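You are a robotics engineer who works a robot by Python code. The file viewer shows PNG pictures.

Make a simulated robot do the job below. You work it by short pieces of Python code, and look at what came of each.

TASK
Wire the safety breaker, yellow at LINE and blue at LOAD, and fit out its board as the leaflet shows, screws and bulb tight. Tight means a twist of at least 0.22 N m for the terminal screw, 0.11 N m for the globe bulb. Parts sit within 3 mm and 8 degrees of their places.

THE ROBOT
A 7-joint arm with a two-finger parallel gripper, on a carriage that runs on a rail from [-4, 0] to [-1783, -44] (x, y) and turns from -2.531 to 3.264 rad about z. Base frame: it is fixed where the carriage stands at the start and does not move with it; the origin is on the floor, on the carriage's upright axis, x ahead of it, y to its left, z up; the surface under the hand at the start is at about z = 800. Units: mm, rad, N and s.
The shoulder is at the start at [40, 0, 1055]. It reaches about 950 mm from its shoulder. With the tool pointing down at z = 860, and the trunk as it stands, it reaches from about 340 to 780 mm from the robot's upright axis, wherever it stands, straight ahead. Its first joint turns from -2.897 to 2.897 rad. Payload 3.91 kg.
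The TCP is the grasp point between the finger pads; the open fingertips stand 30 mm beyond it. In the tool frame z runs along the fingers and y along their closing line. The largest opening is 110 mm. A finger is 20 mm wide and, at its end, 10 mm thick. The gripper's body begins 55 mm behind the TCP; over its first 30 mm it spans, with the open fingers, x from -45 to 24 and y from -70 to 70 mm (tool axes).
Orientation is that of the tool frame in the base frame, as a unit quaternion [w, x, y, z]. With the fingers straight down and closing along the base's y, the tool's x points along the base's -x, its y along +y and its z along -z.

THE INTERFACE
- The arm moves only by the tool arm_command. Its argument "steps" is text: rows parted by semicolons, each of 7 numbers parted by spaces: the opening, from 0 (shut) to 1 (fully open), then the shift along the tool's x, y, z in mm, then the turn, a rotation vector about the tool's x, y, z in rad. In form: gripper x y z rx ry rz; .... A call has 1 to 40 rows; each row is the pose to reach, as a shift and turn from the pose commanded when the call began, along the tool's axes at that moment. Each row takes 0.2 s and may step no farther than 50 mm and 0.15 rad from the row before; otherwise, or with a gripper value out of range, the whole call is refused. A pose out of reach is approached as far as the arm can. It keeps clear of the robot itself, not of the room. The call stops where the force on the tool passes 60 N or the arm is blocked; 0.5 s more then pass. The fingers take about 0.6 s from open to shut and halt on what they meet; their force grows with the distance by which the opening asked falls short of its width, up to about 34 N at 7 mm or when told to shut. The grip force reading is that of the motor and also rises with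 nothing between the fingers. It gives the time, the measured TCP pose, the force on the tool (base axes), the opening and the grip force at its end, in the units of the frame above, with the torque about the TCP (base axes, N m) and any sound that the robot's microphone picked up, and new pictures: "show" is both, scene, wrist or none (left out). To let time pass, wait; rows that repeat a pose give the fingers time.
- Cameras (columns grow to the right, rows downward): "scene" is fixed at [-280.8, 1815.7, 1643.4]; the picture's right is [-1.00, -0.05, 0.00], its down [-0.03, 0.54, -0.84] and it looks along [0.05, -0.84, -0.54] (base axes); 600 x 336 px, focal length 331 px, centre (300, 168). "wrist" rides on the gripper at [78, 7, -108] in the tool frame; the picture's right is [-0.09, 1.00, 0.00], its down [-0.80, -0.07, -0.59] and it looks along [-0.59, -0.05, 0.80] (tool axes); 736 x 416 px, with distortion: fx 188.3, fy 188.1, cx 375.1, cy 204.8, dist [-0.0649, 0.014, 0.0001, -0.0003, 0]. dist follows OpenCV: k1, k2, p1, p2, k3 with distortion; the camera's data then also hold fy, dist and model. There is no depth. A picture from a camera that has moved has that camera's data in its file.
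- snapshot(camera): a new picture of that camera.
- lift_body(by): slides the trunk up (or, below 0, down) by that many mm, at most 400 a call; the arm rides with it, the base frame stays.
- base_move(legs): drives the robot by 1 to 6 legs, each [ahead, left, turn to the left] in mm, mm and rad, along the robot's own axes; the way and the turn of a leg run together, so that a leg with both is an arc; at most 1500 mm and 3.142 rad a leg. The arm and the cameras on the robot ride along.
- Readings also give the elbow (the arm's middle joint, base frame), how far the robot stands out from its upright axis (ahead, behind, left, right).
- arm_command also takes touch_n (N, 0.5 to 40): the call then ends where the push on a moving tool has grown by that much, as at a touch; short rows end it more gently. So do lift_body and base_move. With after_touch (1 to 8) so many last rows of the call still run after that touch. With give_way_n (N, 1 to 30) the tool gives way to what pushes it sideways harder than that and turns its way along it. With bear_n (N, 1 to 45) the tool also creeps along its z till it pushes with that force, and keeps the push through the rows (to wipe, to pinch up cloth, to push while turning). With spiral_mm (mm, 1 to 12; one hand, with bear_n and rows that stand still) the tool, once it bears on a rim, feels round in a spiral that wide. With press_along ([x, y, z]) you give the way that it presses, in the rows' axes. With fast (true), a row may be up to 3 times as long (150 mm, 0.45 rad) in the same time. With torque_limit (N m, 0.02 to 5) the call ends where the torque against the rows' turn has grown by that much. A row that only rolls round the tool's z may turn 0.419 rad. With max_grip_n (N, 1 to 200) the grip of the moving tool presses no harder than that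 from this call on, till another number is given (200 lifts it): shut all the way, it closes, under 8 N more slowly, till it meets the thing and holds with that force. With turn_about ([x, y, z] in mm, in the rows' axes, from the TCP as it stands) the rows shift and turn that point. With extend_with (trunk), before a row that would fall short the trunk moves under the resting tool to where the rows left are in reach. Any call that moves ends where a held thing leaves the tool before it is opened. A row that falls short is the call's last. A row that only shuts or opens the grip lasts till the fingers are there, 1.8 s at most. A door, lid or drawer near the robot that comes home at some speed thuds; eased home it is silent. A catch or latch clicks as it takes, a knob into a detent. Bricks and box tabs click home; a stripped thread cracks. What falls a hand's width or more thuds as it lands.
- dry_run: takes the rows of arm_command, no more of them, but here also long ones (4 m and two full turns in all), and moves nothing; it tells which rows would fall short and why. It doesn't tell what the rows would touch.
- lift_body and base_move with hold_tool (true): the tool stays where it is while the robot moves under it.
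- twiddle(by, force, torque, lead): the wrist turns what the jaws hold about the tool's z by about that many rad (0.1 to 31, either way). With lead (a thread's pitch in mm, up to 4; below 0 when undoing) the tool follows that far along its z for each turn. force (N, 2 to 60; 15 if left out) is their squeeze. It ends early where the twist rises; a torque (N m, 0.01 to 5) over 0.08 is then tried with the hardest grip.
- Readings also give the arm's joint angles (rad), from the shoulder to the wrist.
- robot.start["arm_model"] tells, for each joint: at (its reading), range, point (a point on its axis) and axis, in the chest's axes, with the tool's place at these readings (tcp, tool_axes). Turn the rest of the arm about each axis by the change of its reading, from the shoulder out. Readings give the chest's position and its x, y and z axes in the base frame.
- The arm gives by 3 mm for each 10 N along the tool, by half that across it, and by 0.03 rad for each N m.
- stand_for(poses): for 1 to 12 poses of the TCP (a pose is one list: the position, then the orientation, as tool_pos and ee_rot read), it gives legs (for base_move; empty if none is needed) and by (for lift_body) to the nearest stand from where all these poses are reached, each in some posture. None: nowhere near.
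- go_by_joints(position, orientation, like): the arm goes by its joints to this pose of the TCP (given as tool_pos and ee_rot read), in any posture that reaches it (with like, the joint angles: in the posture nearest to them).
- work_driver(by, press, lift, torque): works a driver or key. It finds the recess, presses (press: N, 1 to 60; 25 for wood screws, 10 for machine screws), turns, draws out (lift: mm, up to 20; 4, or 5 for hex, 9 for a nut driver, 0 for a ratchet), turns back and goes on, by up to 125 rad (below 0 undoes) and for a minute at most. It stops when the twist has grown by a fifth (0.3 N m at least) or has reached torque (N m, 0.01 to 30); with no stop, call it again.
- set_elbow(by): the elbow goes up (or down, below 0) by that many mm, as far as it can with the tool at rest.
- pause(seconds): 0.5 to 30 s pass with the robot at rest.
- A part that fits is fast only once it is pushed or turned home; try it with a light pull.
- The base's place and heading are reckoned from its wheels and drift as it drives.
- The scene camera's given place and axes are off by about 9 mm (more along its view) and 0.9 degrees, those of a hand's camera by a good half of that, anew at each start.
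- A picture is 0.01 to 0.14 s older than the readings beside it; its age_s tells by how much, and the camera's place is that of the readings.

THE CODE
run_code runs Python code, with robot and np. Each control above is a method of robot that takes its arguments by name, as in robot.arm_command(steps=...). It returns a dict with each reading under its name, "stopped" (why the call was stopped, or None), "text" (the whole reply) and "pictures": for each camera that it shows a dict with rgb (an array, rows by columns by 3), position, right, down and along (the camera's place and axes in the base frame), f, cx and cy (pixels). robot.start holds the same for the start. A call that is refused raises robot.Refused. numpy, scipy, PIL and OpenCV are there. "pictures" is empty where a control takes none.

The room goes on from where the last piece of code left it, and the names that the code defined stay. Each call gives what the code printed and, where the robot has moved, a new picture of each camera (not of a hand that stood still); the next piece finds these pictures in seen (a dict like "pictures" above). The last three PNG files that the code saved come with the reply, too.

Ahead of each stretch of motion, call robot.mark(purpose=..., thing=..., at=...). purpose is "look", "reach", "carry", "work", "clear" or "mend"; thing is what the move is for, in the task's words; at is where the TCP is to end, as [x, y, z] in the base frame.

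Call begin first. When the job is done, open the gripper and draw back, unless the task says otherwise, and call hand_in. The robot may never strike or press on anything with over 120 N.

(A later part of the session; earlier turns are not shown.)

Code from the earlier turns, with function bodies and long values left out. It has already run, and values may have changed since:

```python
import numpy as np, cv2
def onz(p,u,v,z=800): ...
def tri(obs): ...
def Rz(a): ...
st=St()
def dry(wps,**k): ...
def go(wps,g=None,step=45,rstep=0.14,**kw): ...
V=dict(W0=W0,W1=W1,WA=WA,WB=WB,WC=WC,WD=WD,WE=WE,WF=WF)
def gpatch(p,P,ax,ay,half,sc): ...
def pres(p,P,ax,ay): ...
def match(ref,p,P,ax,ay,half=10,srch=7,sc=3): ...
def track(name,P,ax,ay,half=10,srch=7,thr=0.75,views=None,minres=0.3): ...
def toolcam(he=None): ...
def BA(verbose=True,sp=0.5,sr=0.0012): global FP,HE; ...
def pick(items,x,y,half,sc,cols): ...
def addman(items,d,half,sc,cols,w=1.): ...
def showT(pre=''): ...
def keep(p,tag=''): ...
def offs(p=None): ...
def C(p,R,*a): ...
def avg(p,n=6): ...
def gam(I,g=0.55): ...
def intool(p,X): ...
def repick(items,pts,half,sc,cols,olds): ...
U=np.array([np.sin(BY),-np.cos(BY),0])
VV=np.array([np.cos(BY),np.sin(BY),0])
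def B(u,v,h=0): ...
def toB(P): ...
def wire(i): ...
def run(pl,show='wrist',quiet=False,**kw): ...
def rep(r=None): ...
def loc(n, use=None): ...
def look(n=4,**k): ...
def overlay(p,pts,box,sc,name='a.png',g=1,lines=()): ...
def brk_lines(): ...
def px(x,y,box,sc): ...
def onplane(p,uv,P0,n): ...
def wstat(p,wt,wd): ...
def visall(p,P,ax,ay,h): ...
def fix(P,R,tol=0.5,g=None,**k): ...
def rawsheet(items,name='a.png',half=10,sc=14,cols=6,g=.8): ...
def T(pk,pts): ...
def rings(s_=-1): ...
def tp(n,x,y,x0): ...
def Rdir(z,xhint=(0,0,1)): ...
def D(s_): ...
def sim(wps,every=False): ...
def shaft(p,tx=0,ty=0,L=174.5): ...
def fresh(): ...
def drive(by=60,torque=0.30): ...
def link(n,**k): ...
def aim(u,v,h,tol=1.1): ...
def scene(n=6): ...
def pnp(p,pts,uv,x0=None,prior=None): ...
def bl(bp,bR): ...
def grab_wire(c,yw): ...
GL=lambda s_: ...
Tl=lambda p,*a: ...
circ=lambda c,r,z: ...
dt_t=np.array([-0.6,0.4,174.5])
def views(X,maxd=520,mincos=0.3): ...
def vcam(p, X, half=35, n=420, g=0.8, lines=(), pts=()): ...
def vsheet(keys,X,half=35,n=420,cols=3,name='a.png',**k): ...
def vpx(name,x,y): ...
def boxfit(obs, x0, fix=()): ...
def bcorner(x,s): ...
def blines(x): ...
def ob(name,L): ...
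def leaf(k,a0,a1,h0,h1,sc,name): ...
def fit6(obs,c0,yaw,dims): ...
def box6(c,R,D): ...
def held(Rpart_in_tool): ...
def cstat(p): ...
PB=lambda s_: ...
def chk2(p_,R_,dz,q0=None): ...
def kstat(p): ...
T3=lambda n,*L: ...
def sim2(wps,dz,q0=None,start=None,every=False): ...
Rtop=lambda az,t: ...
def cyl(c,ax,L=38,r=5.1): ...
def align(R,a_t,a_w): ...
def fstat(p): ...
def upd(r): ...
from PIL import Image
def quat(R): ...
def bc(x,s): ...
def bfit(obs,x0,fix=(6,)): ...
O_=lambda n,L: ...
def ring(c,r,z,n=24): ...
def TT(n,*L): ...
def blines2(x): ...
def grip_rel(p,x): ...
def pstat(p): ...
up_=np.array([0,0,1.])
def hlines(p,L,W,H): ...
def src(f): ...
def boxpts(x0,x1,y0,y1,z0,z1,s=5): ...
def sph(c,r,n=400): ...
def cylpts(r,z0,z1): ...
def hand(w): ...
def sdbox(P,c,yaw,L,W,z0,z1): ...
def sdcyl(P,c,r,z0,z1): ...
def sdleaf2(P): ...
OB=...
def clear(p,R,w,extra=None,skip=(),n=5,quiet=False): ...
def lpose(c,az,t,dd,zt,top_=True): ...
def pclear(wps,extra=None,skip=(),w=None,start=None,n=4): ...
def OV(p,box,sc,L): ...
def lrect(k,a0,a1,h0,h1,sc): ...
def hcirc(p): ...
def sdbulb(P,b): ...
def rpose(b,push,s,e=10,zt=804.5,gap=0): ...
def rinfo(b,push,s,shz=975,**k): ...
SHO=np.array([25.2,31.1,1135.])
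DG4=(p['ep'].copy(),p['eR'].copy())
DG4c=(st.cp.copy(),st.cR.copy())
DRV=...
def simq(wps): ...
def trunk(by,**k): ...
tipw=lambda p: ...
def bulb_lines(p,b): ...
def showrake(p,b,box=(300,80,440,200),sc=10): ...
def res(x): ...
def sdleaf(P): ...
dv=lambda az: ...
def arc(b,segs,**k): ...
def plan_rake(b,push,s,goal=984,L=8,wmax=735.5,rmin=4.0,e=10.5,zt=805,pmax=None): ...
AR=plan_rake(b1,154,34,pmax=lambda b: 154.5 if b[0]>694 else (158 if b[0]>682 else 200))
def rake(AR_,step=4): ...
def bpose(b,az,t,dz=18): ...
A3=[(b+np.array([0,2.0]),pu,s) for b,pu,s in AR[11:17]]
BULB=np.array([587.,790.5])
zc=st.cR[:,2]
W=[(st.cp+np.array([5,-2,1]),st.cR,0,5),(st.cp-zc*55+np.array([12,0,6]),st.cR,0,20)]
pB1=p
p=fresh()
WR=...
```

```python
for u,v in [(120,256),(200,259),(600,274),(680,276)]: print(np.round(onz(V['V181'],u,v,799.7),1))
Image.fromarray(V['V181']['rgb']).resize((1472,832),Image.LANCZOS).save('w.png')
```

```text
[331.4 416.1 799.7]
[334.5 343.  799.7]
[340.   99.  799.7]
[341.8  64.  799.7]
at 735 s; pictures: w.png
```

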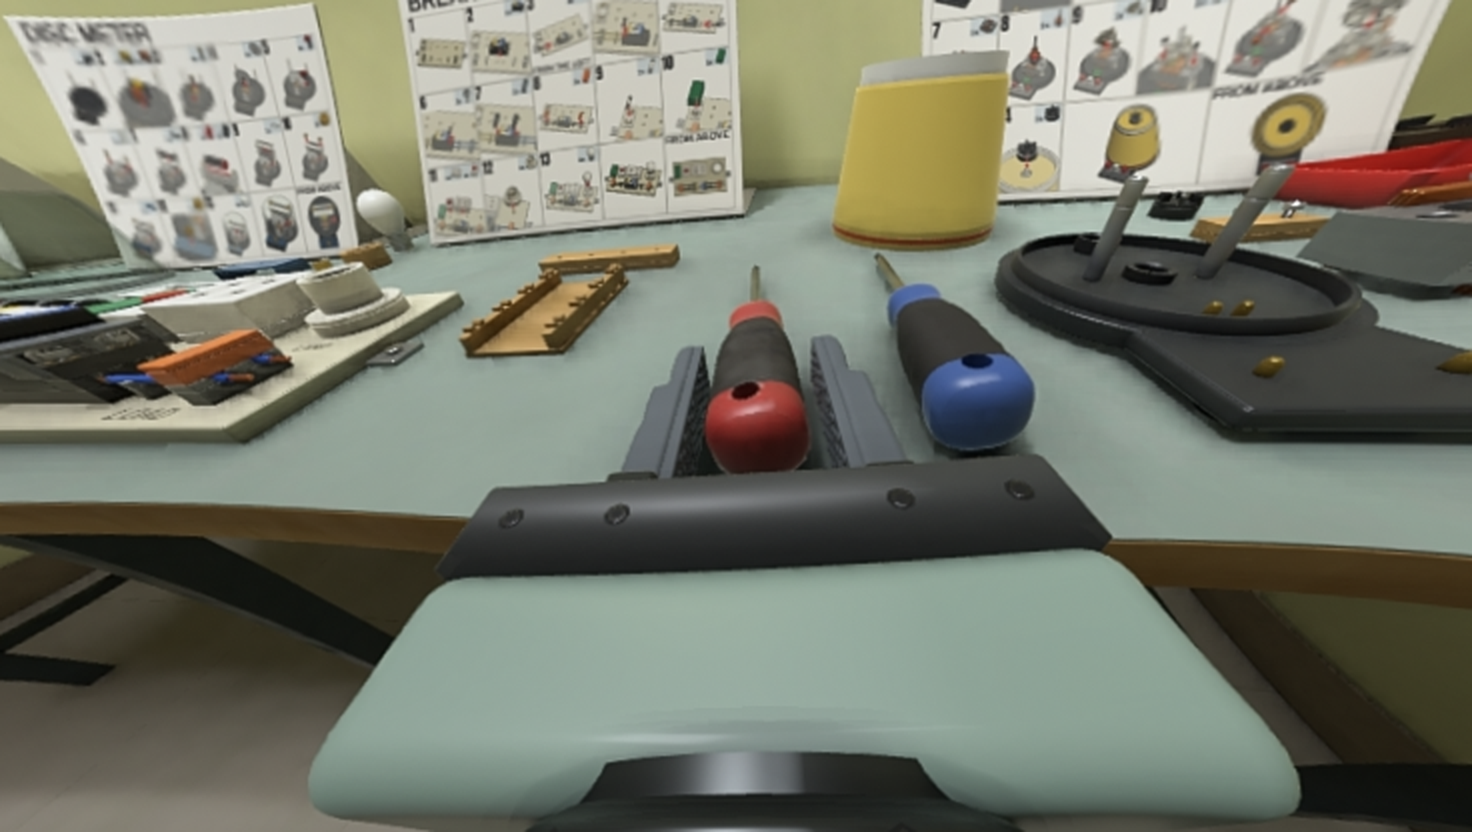

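```python
robot.mark(purpose='carry',thing='screwdriver',at=[float(x) for x in DG4[0]])
WR[-2]=(DG4c[0]+np.array([0,0,42]),DG4c[1],0,30)
r=go(WR,show='wrist'); print(r['stopped'])
p=look(); print('want',DG4[0],'tip',tipw(p),DG4[0]+DG4[1]@dt_t)
```

```text
t 739.4 p [374.7, 219.4, 829.0] z [0.992, 0.116, -0.057] y [0.116, -0.993, 0.002] F [0.2, -1.3, -0.5] T [-0.04, 0.04, 0.01] w 32.9 gf 34.3 q [-0.785, 1.628, -0.52, 2.309, 1.148, -1.169, -2.257]
None
loc V191 5 d [ 0.145 -0.638 -0.446  0.15   1.281 -1.811] med 0.53 ep [375.629 218.778 828.418]
est [375.629 218.778 828.418] offset [ 1.563  2.464 -3.692] [ 0.48  -4.449  1.814]
want [379.671 220.898 815.   ] tip [548.721 238.146 817.704] [552.716 240.842 804.593]
at 739 s; pictures: scene, wrist
```

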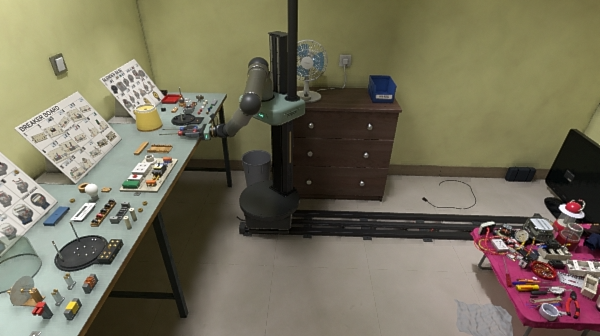

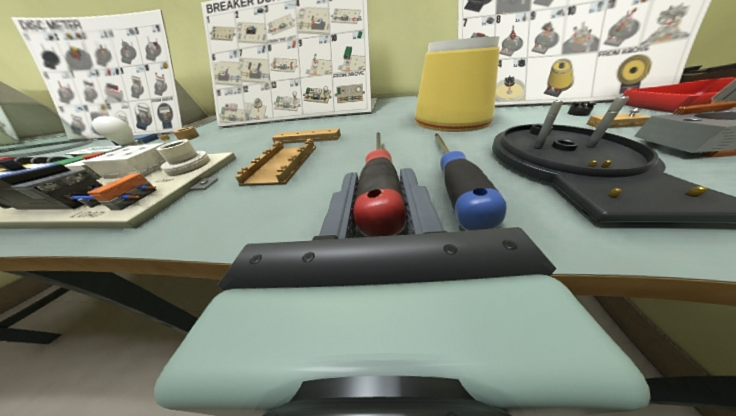

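```python
tg=DG4[0]+np.array([-0.5,-1.0,0])
r=go([C(tg+up_*5,DG4[1],0,6),C(tg-up_*2.0,DG4[1],0,1.5)],touch_n=2.5,show='none'); print(r['stopped'])
robot.mark(purpose='clear',thing='screwdriver',at=[float(x) for x in DG4[0]+up_*42])
r=go([(st.cp,st.cR,0.38)])
p=look(); print(p['ep'])
```

```text
t 741.3 p [379.1, 222.0, 815.5] z [0.992, 0.118, -0.054] y [0.119, -0.993, 0.002] F [-0.2, -0.3, 0.3] T [0.01, 0.0, 0.0] w 32.9 gf 34.3 q [-0.778, 1.656, -0.515, 2.269, 1.164, -1.166, -2.271]
    {'stopped in row 7': "the force on the tool changed by as much as was asked; the commanded pose now lies on the row's line, as far along as the tool got"} 
stopped in row 7: the force on the tool changed by as much as was asked; the commanded pose now lies on the row's line, as far along as the tool got
t 741.9 p [379.1, 221.7, 815.5] z [0.991, 0.124, -0.053] y [0.125, -0.992, 0.011] F [0.2, 0.0, 0.5] T [0.0, -0.01, 0.03] w 41.8 gf 0.1 q [-0.78, 1.662, -0.517, 2.272, 1.157, -1.171, -2.269]
    {'mean force': [0.04, -0.02, 0.16]} 
loc V192 9 d [ 0.108 -0.496 -0.544  0.225  1.618 -1.382] med 0.66 ep [379.232 220.969 815.167]
est [379.232 220.969 815.167] offset [1.501 1.394 0.333] [ 6.181 -1.465 -4.059]
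[379.232 220.969 815.167]
at 742 s; pictures: scene, wrist
```

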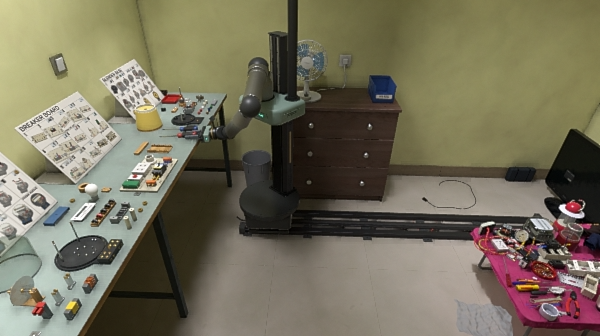

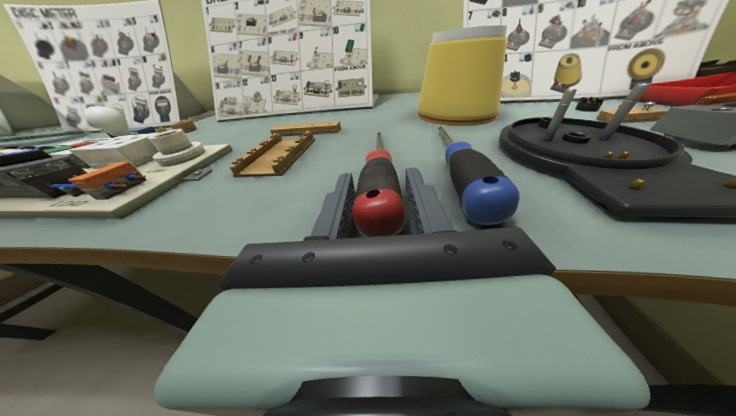

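```python
for azd,t in [(56,70),(58,71),(60,72)]:
    p_,R,hd,wz=bpose(BULB,np.radians(azd),np.radians(t),dz=17); print(azd,t,round(hd,1),round(wz),clear(p_,R,64,skip=['bulb'],quiet=True)[:3])
pG,RG,hd,wz=bpose(BULB,np.radians(57),np.radians(71.5),dz=17); print(pG,hd,wz)
pG0=pG-RG[:,2]*42+up_*8
WB_=[(st.cp+np.array([0,0,42]),st.cR,0.38,15),(np.array([415,255,930.]),Rtop(0.2,1.46),0.45),(np.array([460,400,1005.]),Rtop(0.7,1.42),0.55),(np.array([510,590,1050.]),Rtop(0.95,1.3),0.6),(pG0+up_*172,RG,0.6)]
sim(WB_); pclear(WB_); dry(WB_)
```

```text
56 70 736.3 929 [(11.7, 'block', 'green'), (17.2, 'block', 'light'), (24.1, 'block', 'board')]
58 71 735.5 926 [(11.6, 'block', 'green'), (14.9, 'block', 'light'), (22.6, 'block', 'board')]
60 72 735.2 922 [(11.6, 'block', 'green'), (12.6, 'block', 'light'), (21.3, 'block', 'board')]
[578.22  776.979 858.794] 734.5958363908359 923.8416337219304
[380.734 222.363 857.5  ] [-0.794  1.57  -0.569  2.365  1.094 -1.156 -2.249] 0.0
[415. 255. 930.] [-0.772  1.369 -0.773  2.451  0.753 -1.122 -2.237] 0.0
[ 460.  400. 1005.] [-0.72   1.205 -1.029  2.268  0.102 -1.241 -2.2  ] 0.0
[ 510.  590. 1050.] [-0.615  1.138 -1.033  1.699 -0.326 -0.865 -2.055] 0.0
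[ 556.527  743.575 1052.121] [-0.358  1.294 -0.86   0.923 -0.716 -0.42  -1.688] 0.0
worst 0.0 rows 18
[381. 222. 858.] wrist 377.5 [(14.6, 'fing', 'table'), (20.7, 'body', 'table'), (24.8, 'block', 'table'), (69.4, 'fing', 'wrack')]
[415. 255. 930.] wrist 347.8 [(33.1, 'block', 'table'), (48.8, 'body', 'table'), (55.0, 'fing', 'table'), (69.1, 'fing', 'wrack')]
[ 460.  400. 1005.] wrist 381.8 [(96.8, 'block', 'table'), (100.1, 'fing', 'wrack'), (117.4, 'body', 'table'), (117.7, 'block', 'wrack')]
[ 510.  590. 1050.] wrist 544.6 [(149.9, 'block', 'wrack'), (152.7, 'fing', 'holder'), (155.1, 'block', 'clipB'), (159.2, 'block', 'holder')]
[ 557.  744. 1052.] wrist 695.2 [(162.7, 'fing', 'bulb'), (168.0, 'block', 'lever'), (174.3, 'block', 'breaker'), (176.6, 'block', 'holder')]
every row is in reach
at 742 s; pictures: scene, wrist
```

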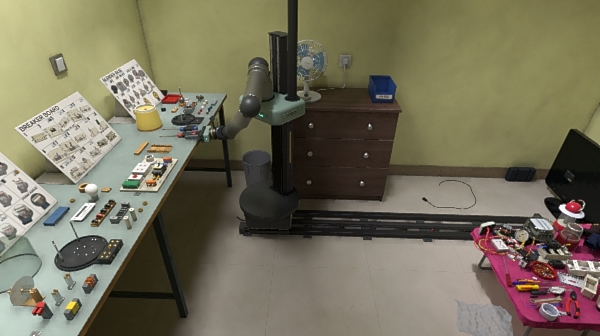

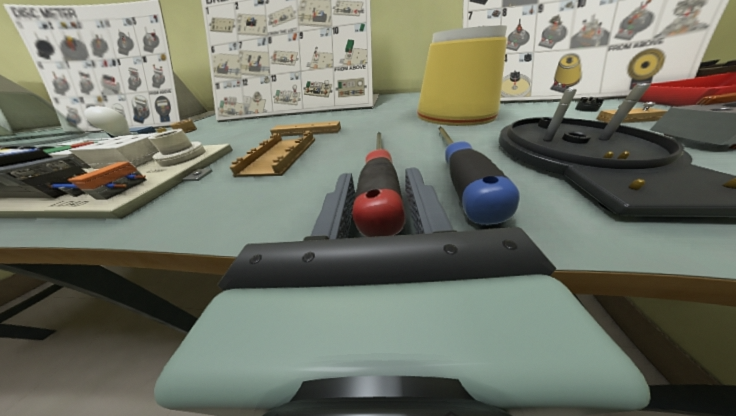

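```python
r=go(WB_[:1],show='wrist'); Image.fromarray(st.r['pictures']['wrist']['rgb']).save('w.png')
robot.mark(purpose='reach',thing='globe bulb',at=[float(x) for x in pG])
r=go(WB_[1:],show='none'); print(r['stopped'],r['elbow'])
if not r['stopped']: trunk(-168)
p=fresh()
overlay(p,[],(270,50,490,250),6,'a.png',g=0.8,lines=bulb_lines(p,BULB))
print(intool(p,np.r_[BULB,853.4]))
```

```text
t 742.9 p [380.2, 221.3, 856.7] z [0.991, 0.121, -0.053] y [0.122, -0.993, 0.011] F [-0.4, 0.1, 0.7] T [-0.03, -0.03, 0.01] w 41.8 gf 0.1 q [-0.801, 1.578, -0.571, 2.374, 1.087, -1.157, -2.239]
t 746.4 p [553.8, 744.0, 1052.5] z [0.513, 0.796, -0.321] y [0.841, -0.541, 0.003] F [-0.6, -1.1, -0.3] T [0.0, 0.02, 0.02] w 65.9 gf 0.0 q [-0.37, 1.288, -0.866, 0.937, -0.716, -0.426, -1.689]
None [168.1, 373.9, 1217.4]
trunk None [553.7 744.6 885.2] shoulder 965.7 [168.0, 376.0, 1047.7] [-0.365, 1.286, -0.853, 0.935, -0.712, -0.424, -1.702]
loc V193 9 d [ 0.037  0.366 -0.505  0.53   0.509  0.367] med 0.2 ep [553.426 744.871 884.583]
est [553.426 744.871 884.583] offset [ 3.101 -1.296  0.238] [ 0.511 -0.595 -4.21 ]
[-11.583   3.552  63.52 ]
at 749 s; pictures: scene, wrist, w.png, a.png
```

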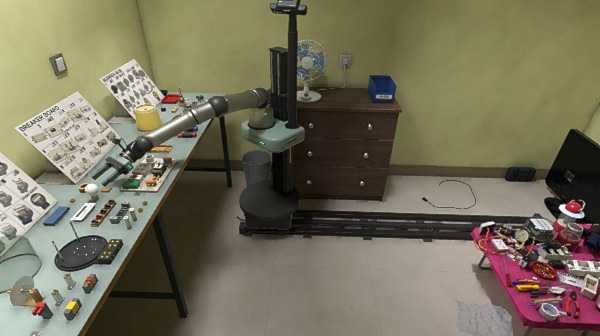

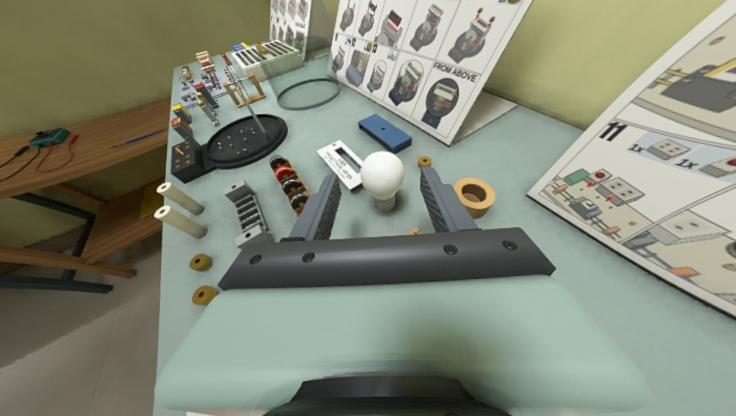

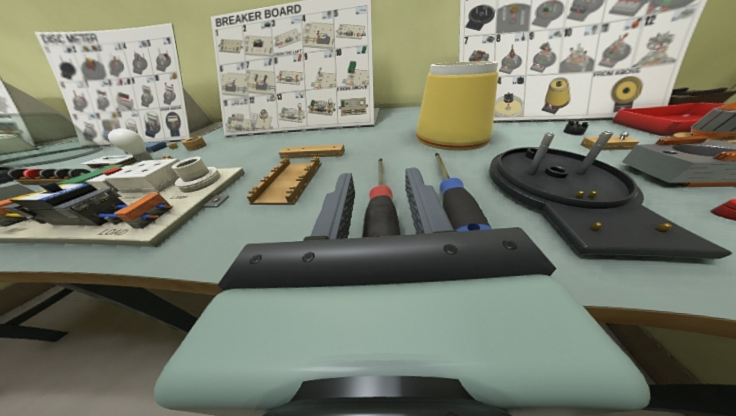

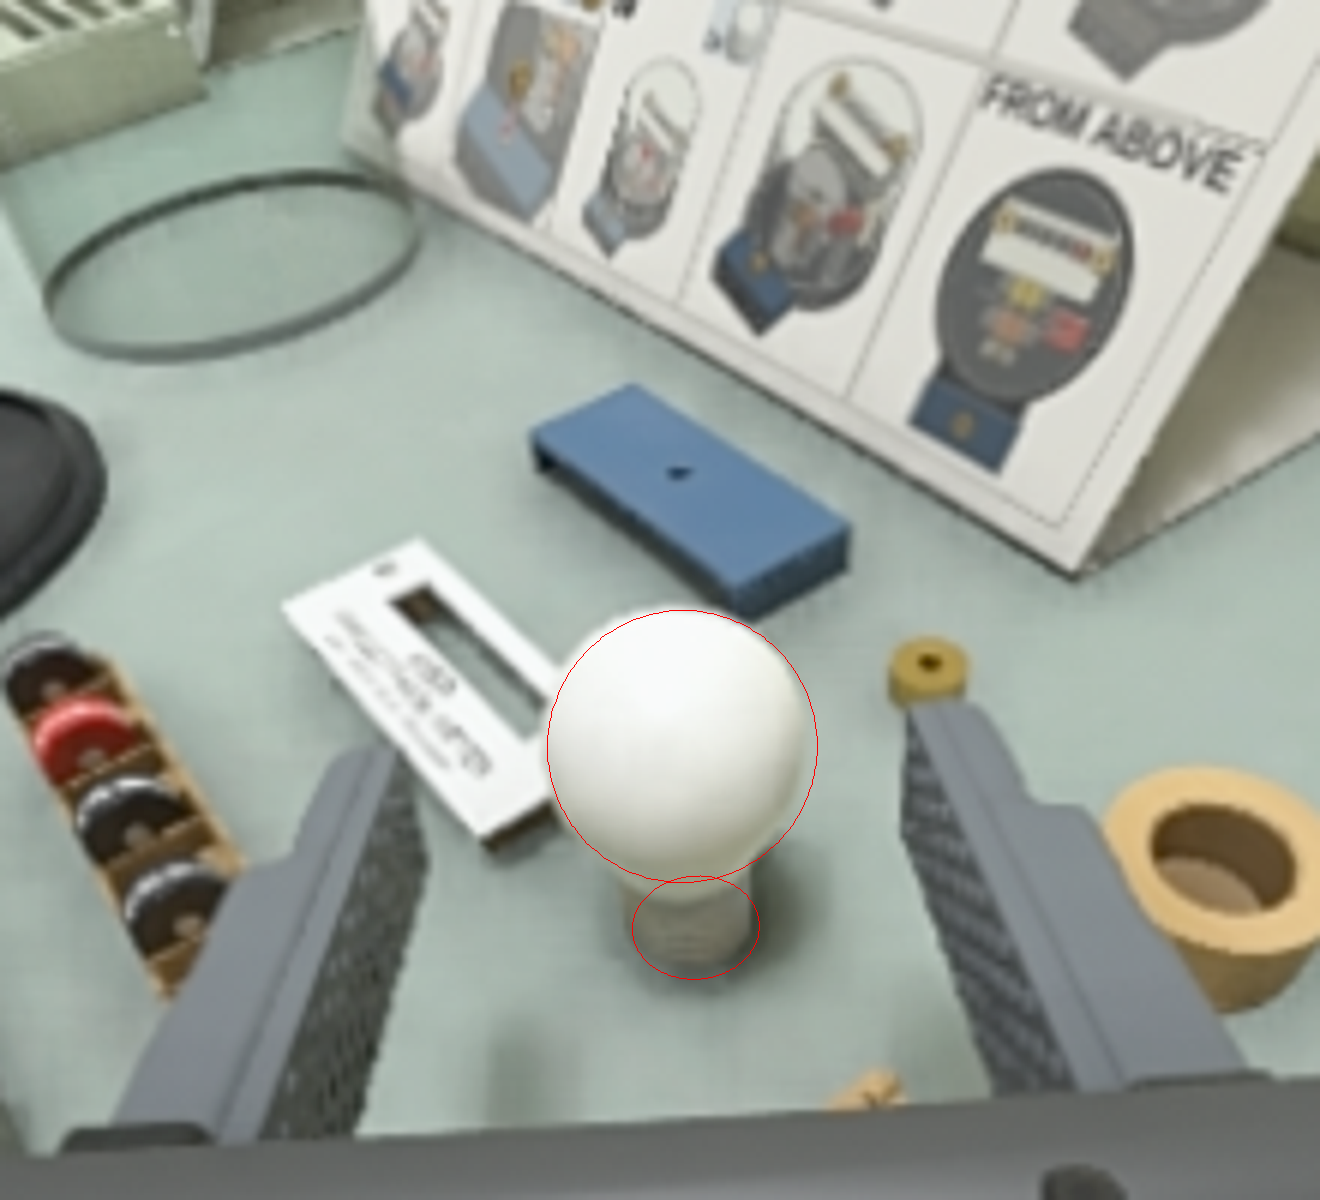

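```python
X,res_=tri([(p,)+tuple(px(678,743,(270,50,490,250),6)),(pB1,)+tuple(px(579,428,(300,60,440,190),10))]); print(X,res_)
BULB=np.array([586.6,791.2]); 
pG,RG,hd,wz=bpose(BULB,np.radians(57),np.radians(71.5),dz=17)
W=[C(pG-RG[:,2]*22+up_*1,RG,0.6,12),C(pG,RG,0.6,8)]
pclear(W)
r=go(W,touch_n=4); print(r['stopped'])
p=look()
overlay(p,[],(290,110,470,250),8,'a.png',g=0.8,lines=bulb_lines(p,BULB))
print(intool(p,np.r_[BULB,853.4]))
```

```text
[586.676 791.137 854.313] [[-0.0, 0.1], [0.0, -0.1]]
[570. 759. 867.] wrist 715.7 [(8.2, 'fing', 'bulb'), (12.4, 'block', 'green'), (15.3, 'block', 'light'), (24.3, 'block', 'socket')]
[581. 776. 859.] wrist 736.8 [(7.0, 'fing', 'bulb'), (11.5, 'block', 'green'), (14.4, 'block', 'light'), (22.1, 'block', 'board')]
t 751.7 p [577.8, 778.5, 857.2] z [0.522, 0.792, -0.318] y [0.835, -0.55, -0.0] F [-0.8, -0.3, -0.2] T [0.0, -0.01, -0.03] w 65.9 gf 0.1 q [-0.187, 1.466, -0.764, 0.464, -1.204, -0.25, -1.218]
None
loc V194 3 d [ 0.319  0.046  0.426 -0.19  -0.429  0.216] med 0.17 ep [578.196 778.489 858.276]
est [578.196 778.489 858.276] offset [ 2.725 -2.105  0.756] [ 2.418 -1.05   1.253]
[ 0.241  0.039 15.997]
at 752 s; pictures: scene, wrist, a.png
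```

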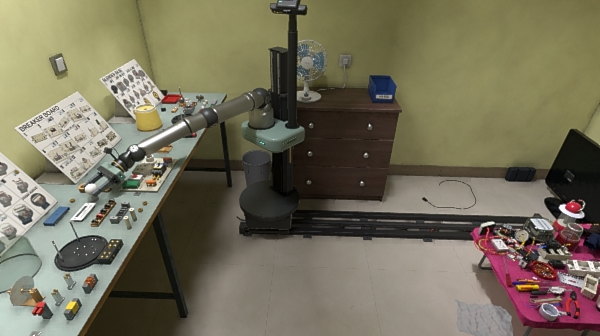

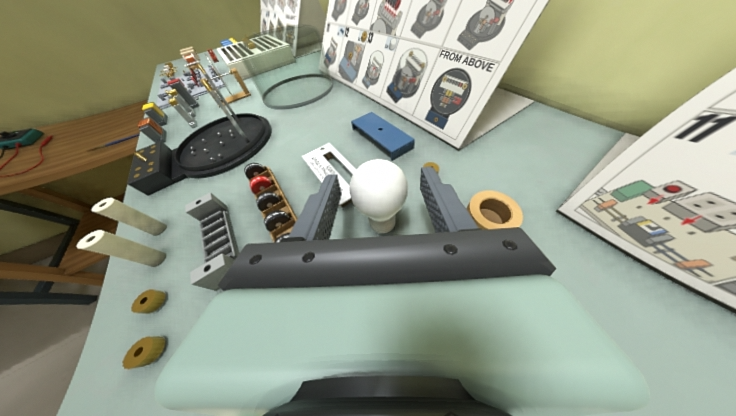

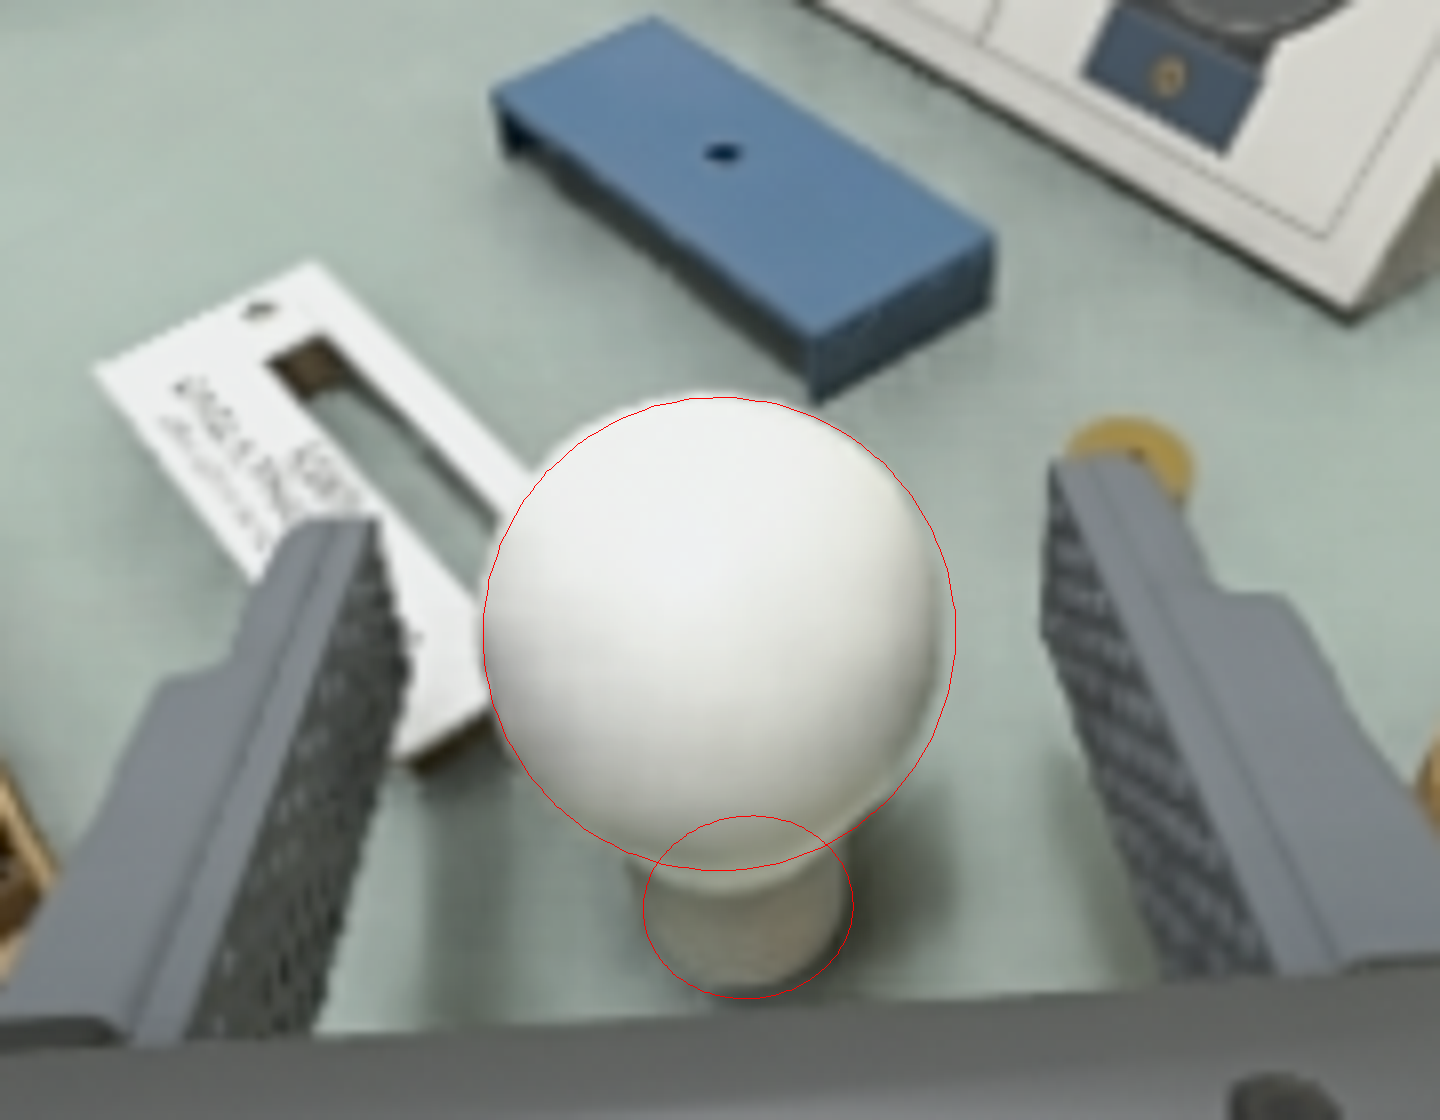

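```python
r=go([(st.cp,st.cR,0)],max_grip_n=12)
p=look(); pgB=p
overlay(p,[],(320,140,440,250),11,'a.png',g=0.8,lines=bulb_lines(p,BULB)+[circ(BULB,13,822)])
print(intool(p,np.r_[BULB,853.9]),intool(p,np.r_[BULB,799.7]))
```

```text
t 753.8 p [577.7, 778.7, 857.1] z [0.522, 0.792, -0.318] y [0.835, -0.55, -0.0] F [-0.2, 0.4, 0.8] T [0.01, -0.01, -0.01] w 42.9 gf 9.5 q [-0.187, 1.466, -0.764, 0.464, -1.206, -0.25, -1.216]
    {'mean force': [0.03, 0.01, -0.04]} 
loc V195 3 d [ 0.268  0.088  0.33  -0.135 -0.344  0.227] med 0.14 ep [578.043 778.729 858.079]
est [578.043 778.729 858.079] offset [ 2.878 -2.346  0.953] [ 2.342 -1.236  1.372]
[ 0.864  0.298 15.664] [-50.502   0.273  32.959]
at 754 s; pictures: scene, wrist, a.png
```

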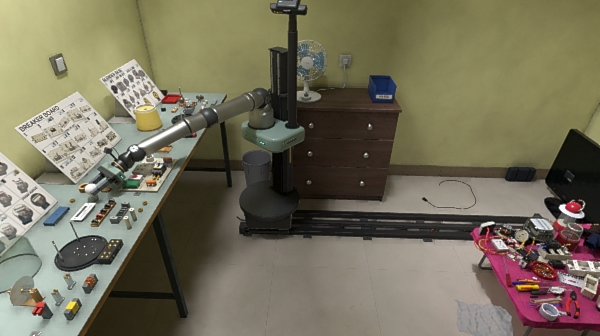

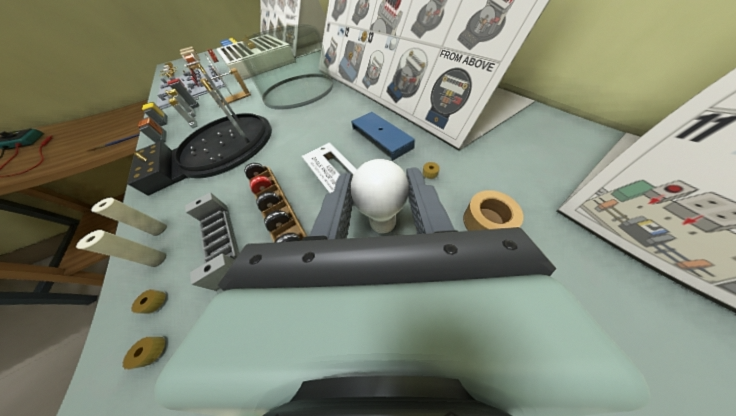

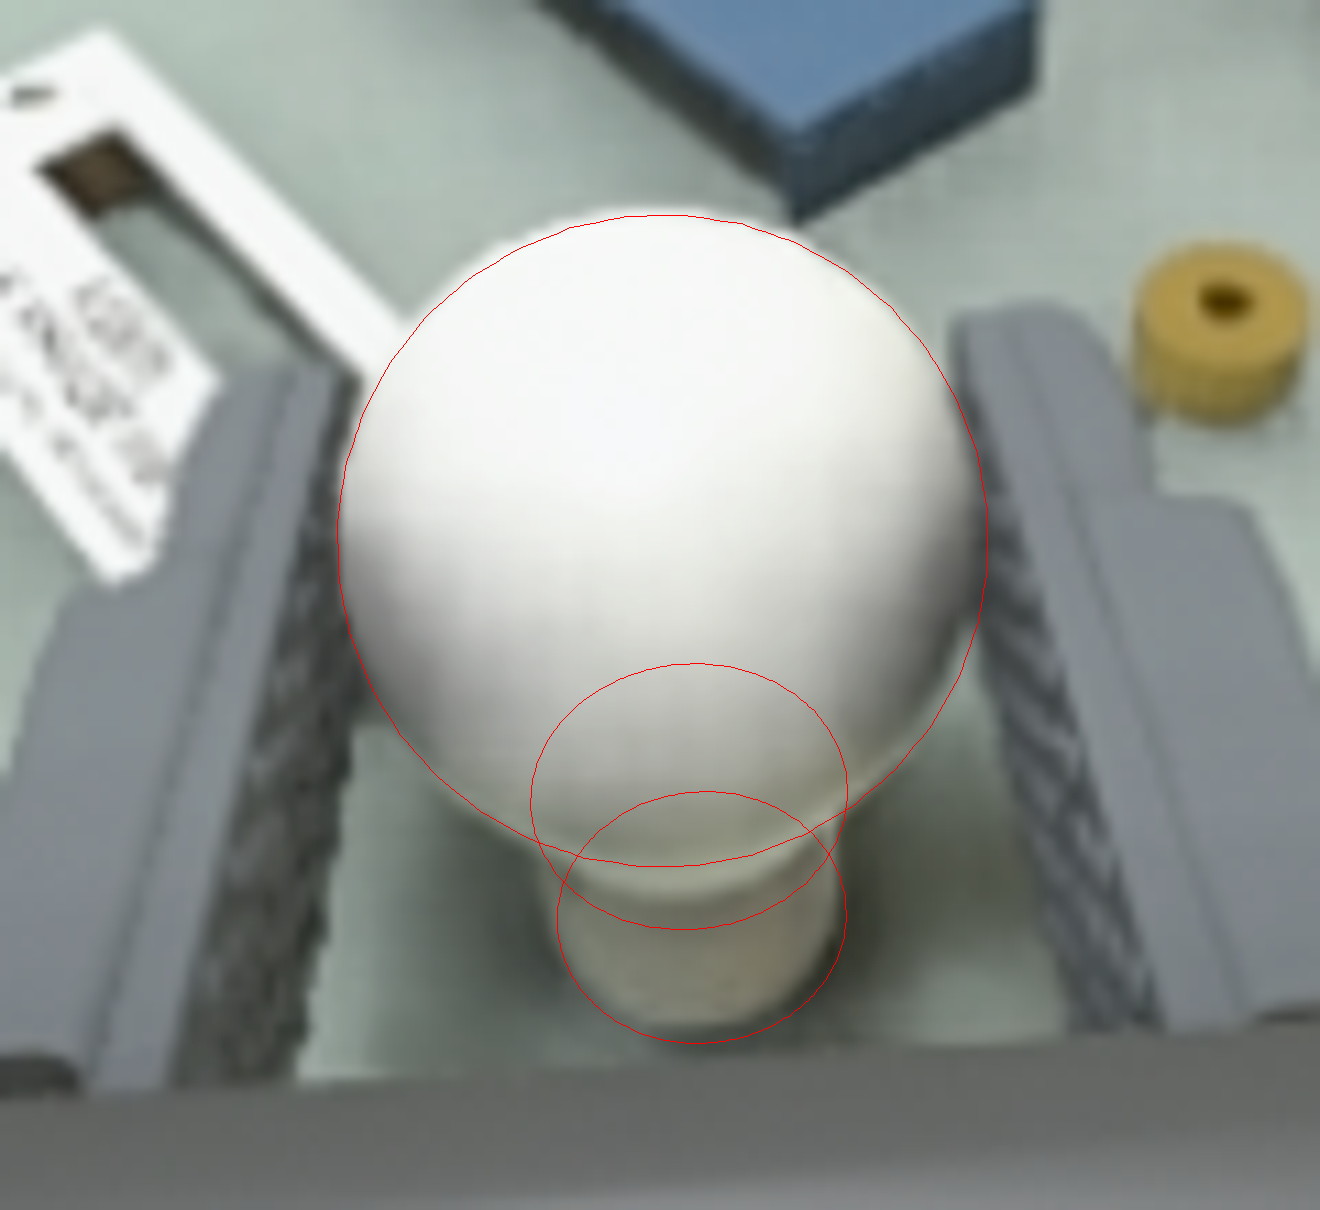

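```python
pc=np.array([-50.3,-0.2,33.4]); pR=pgB['eR'].T@np.eye(3)
gcT=pc+pR@np.array([0,0,54.2]); print('globe in tool',gcT)
HOLD=B(87.7,80.25,33.6)
del OB['bulb']
HBu=np.r_[cylpts(13,0,22),sph([0,0,54],22.6,200)]@pR.T+pc
th=np.radians(5)
RI=Rz(th)@pgB['eR']; pI=HOLD-RI@pc; print(pI,RI[:,2])
W=[(st.cp+np.array([-4,-5,25]),st.cR,0,12),(st.cp+np.array([-25,-70,68]),st.cR,0,35),(pI+np.array([22,70,32]),RI,0,40),(pI+np.array([3,8,20]),RI,0,30),C(pI+up_*8,RI,0,10)]
pclear(W,extra=HBu,w=44,skip=[('held','table')])
gI=HOLD+up_*(54.2-8)
azI=np.radians(62)
WT=[(pI-up_*8,RI,0)]+[(gI-15.5*Rtop(azI,t)[:,2],Rtop(azI,t),0.6) for t in (1.0,0.7,0.35,0.0)]
sim(W+WT); dry(W+WT)
```

```text
globe in tool [ 1.067 -0.174 16.105]
[471.897 499.9   903.578] [ 0.45   0.834 -0.319]
[577. 771. 884.] wrist 734.3 [(18.0, 'block', 'green'), (21.6, 'block', 'light'), (28.0, 'held', 'dial'), (30.4, 'block', 'board')]
[556. 706. 927.] wrist 720.2 [(28.8, 'held', 'fstand'), (34.9, 'block', 'green'), (38.9, 'block', 'light'), (44.0, 'held', 'dial')]
[494. 570. 936.] wrist 654.9 [(35.3, 'held', 'socket'), (39.9, 'held', 'light'), (48.8, 'held', 'green'), (53.2, 'held', 'holder')]
[475. 508. 924.] wrist 517.9 [(19.9, 'held', 'holder'), (31.0, 'held', 'socket'), (53.6, 'held', 'board'), (59.8, 'held', 'clipB')]
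[475. 498. 913.] wrist 467.3 [(8.9, 'held', 'holder'), (40.1, 'held', 'socket'), (42.6, 'held', 'board'), (48.3, 'fing', 'holder')]
[576.921 771.384 884.032] [-0.222  1.384 -0.763  0.593 -1.104 -0.287 -1.344] 0.0
[555.921 706.384 927.032] [-0.413  1.171 -0.908  1.126 -0.725 -0.518 -1.718] 0.0
[493.897 569.9   935.578] [-0.59   0.953 -1.032  1.768 -0.619 -0.934 -2.025] 0.0
[474.897 507.9   923.578] [-0.613  0.908 -1.066  1.973 -0.599 -1.078 -2.127] 0.0
[474.774 497.554 912.531] [-0.598  0.924 -1.058  1.998 -0.579 -1.118 -2.151] 0.0
[471.897 499.9   895.578] [-0.595  0.956 -1.037  2.001 -0.541 -1.13  -2.168] 0.0
[473.024 502.202 899.825] [-0.614  0.892 -1.087  1.913 -0.92  -0.933 -1.919] 0.0
[474.459 504.902 903.305] [-0.624  0.913 -1.165  1.739 -1.442 -0.903 -1.445] 0.0
[476.652 509.025 906.01 ] [-0.575  1.041 -1.264  1.446 -1.845 -1.174 -1.012] 0.0
[479.147 513.718 906.95 ] [-0.425  1.169 -1.282  1.047 -2.061 -1.539 -0.748] 0.0
worst 0.0 rows 27
every row is in reach
at 754 s; pictures: scene, wrist
```

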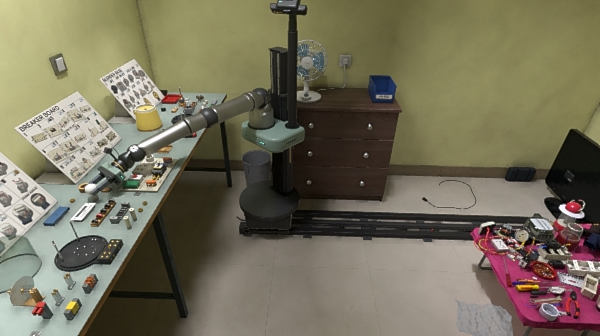

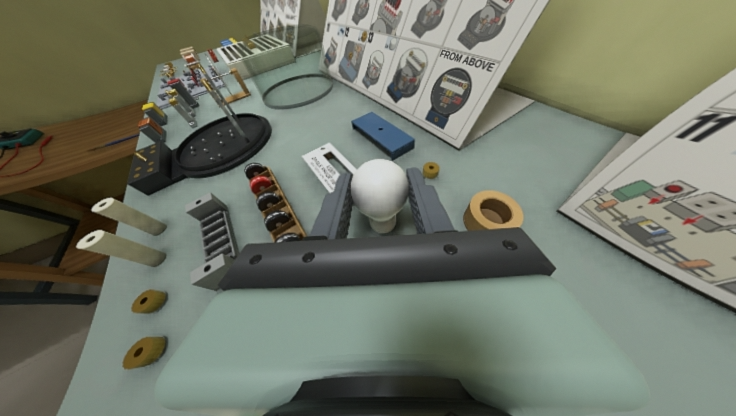

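```python
robot.mark(purpose='carry',thing='globe bulb',at=[float(x) for x in pI-up_*8])
W[-1]=(pI+up_*11,RI,0,10)
r=go(W); print(r['stopped'])
p=look(); pstat(p)
def bl_held(p):
    f=lambda r_,z: [p['ep']+p['eR']@(pc+pR@np.array([r_*np.cos(t),r_*np.sin(t),z])) for t in np.linspace(0,2*np.pi,37)]
    return [f(13,2.3),f(13,22)]
overlay(p,[],(320,140,440,250),11,'a.png',g=0.8,lines=bl_held(p)+[circ(HOLD,17.6,HOLD[2])])
```

```text
t 757.3 p [470.6, 502.1, 915.4] z [0.45, 0.833, -0.321] y [0.881, -0.474, 0.005] F [-1.1, -0.3, -0.1] T [0.0, 0.02, -0.02] w 42.9 gf 10.2 q [-0.583, 0.873, -1.005, 2.0, -0.588, -1.072, -2.203]
None
loc V196 36 d [ 0.118 -0.218 -0.493  0.159  0.681 -0.619] med 0.13 ep [470.766 501.592 914.919]
est [470.766 501.592 914.919] offset [ 1.13  -1.692 -0.341] [3.729 2.573 1.128]
bottom centre [86.21 79.32 44.91] long [-0.062  0.998  0.002] up [-0.004 -0.003  1.   ]
at 757 s; pictures: scene, wrist, a.png
```

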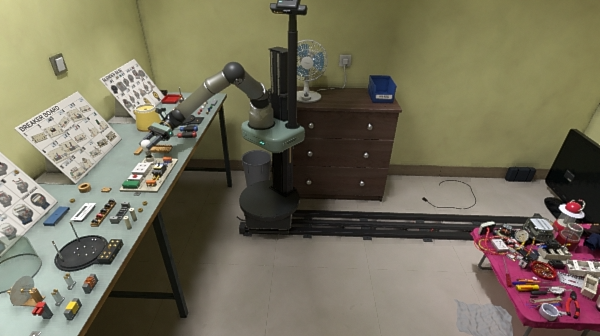

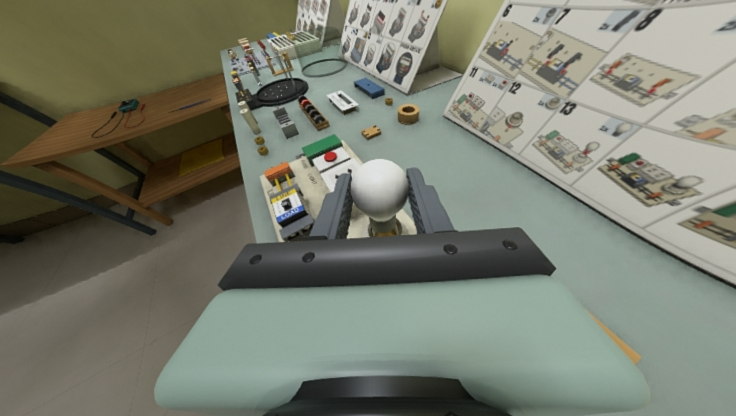

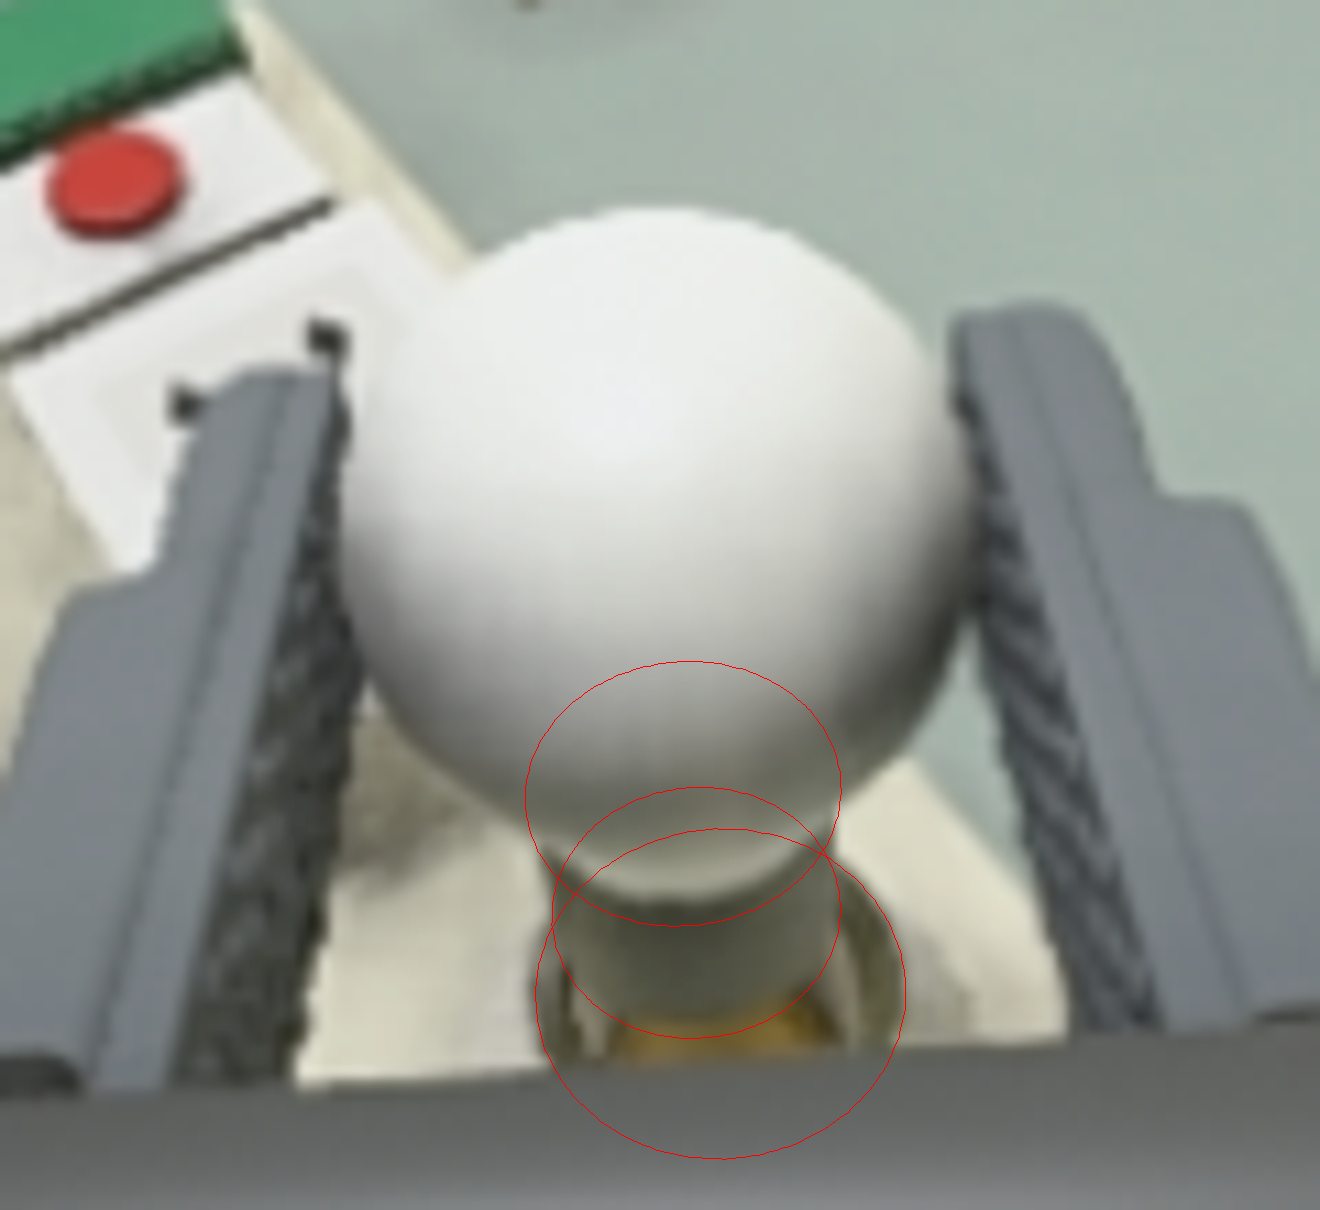

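```python
c0=st.cp+1.25*U+0.8*VV
r=go([(c0-up_*6,st.cR,0,3.5)],show='wrist')
p=look(); b_=pstat(p)
c0=st.cp+0.7*((87.7-b_[0])*U+(80.25-b_[1])*VV)
r=go([(c0-up_*2,st.cR,0),(c0-up_*24,st.cR,0,1.8)],touch_n=3.5); print(r['stopped'])
p=look(); pstat(p)
overlay(p,[],(320,140,440,250),11,'a.png',g=0.8,lines=bl_held(p)[1:]+[circ(HOLD,17.6,HOLD[2])])
```

```text
t 758.0 p [470.3, 500.1, 907.7] z [0.45, 0.833, -0.321] y [0.881, -0.474, 0.005] F [-0.6, -0.1, -0.4] T [-0.02, -0.02, 0.02] w 42.9 gf 10.1 q [-0.576, 0.885, -0.998, 2.005, -0.574, -1.084, -2.211]
loc V197 33 d [ 0.53  -0.544  0.046 -0.117 -0.239 -1.205] med 0.15 ep [470.891 499.491 907.264]
est [470.891 499.491 907.264] offset [ 1.835 -0.822  1.315] [3.92  3.662 0.437]
bottom centre [88.32 79.45 37.26] long [-0.063  0.998  0.003] up [-0.004 -0.004  1.   ]
t 760.5 p [472.2, 500.5, 892.6] z [0.449, 0.835, -0.318] y [0.882, -0.472, 0.003] F [0.0, 0.6, -0.2] T [0.03, 0.01, -0.03] w 42.9 gf 10.0 q [-0.564, 0.916, -0.981, 2.002, -0.546, -1.103, -2.225]
    {'stopped in row 10': "the force on the tool changed by as much as was asked; the commanded pose now lies on the row's line, as far along as the tool got"} 
stopped in row 10: the force on the tool changed by as much as was asked; the commanded pose now lies on the row's line, as far along as the tool got
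loc V198 33 d [-0.169 -0.927  0.306 -0.87  -0.785 -0.363] med 0.14 ep [472.228 499.701 893.401]
est [472.228 499.701 893.401] offset [ 1.048 -0.583 -0.801] [ 2.056  3.137 -0.586]
bottom centre [88.03 80.75 23.42] long [-0.064  0.998  0.003] up [-0.002 -0.003  1.   ]
at 761 s; pictures: scene, wrist, a.png
```

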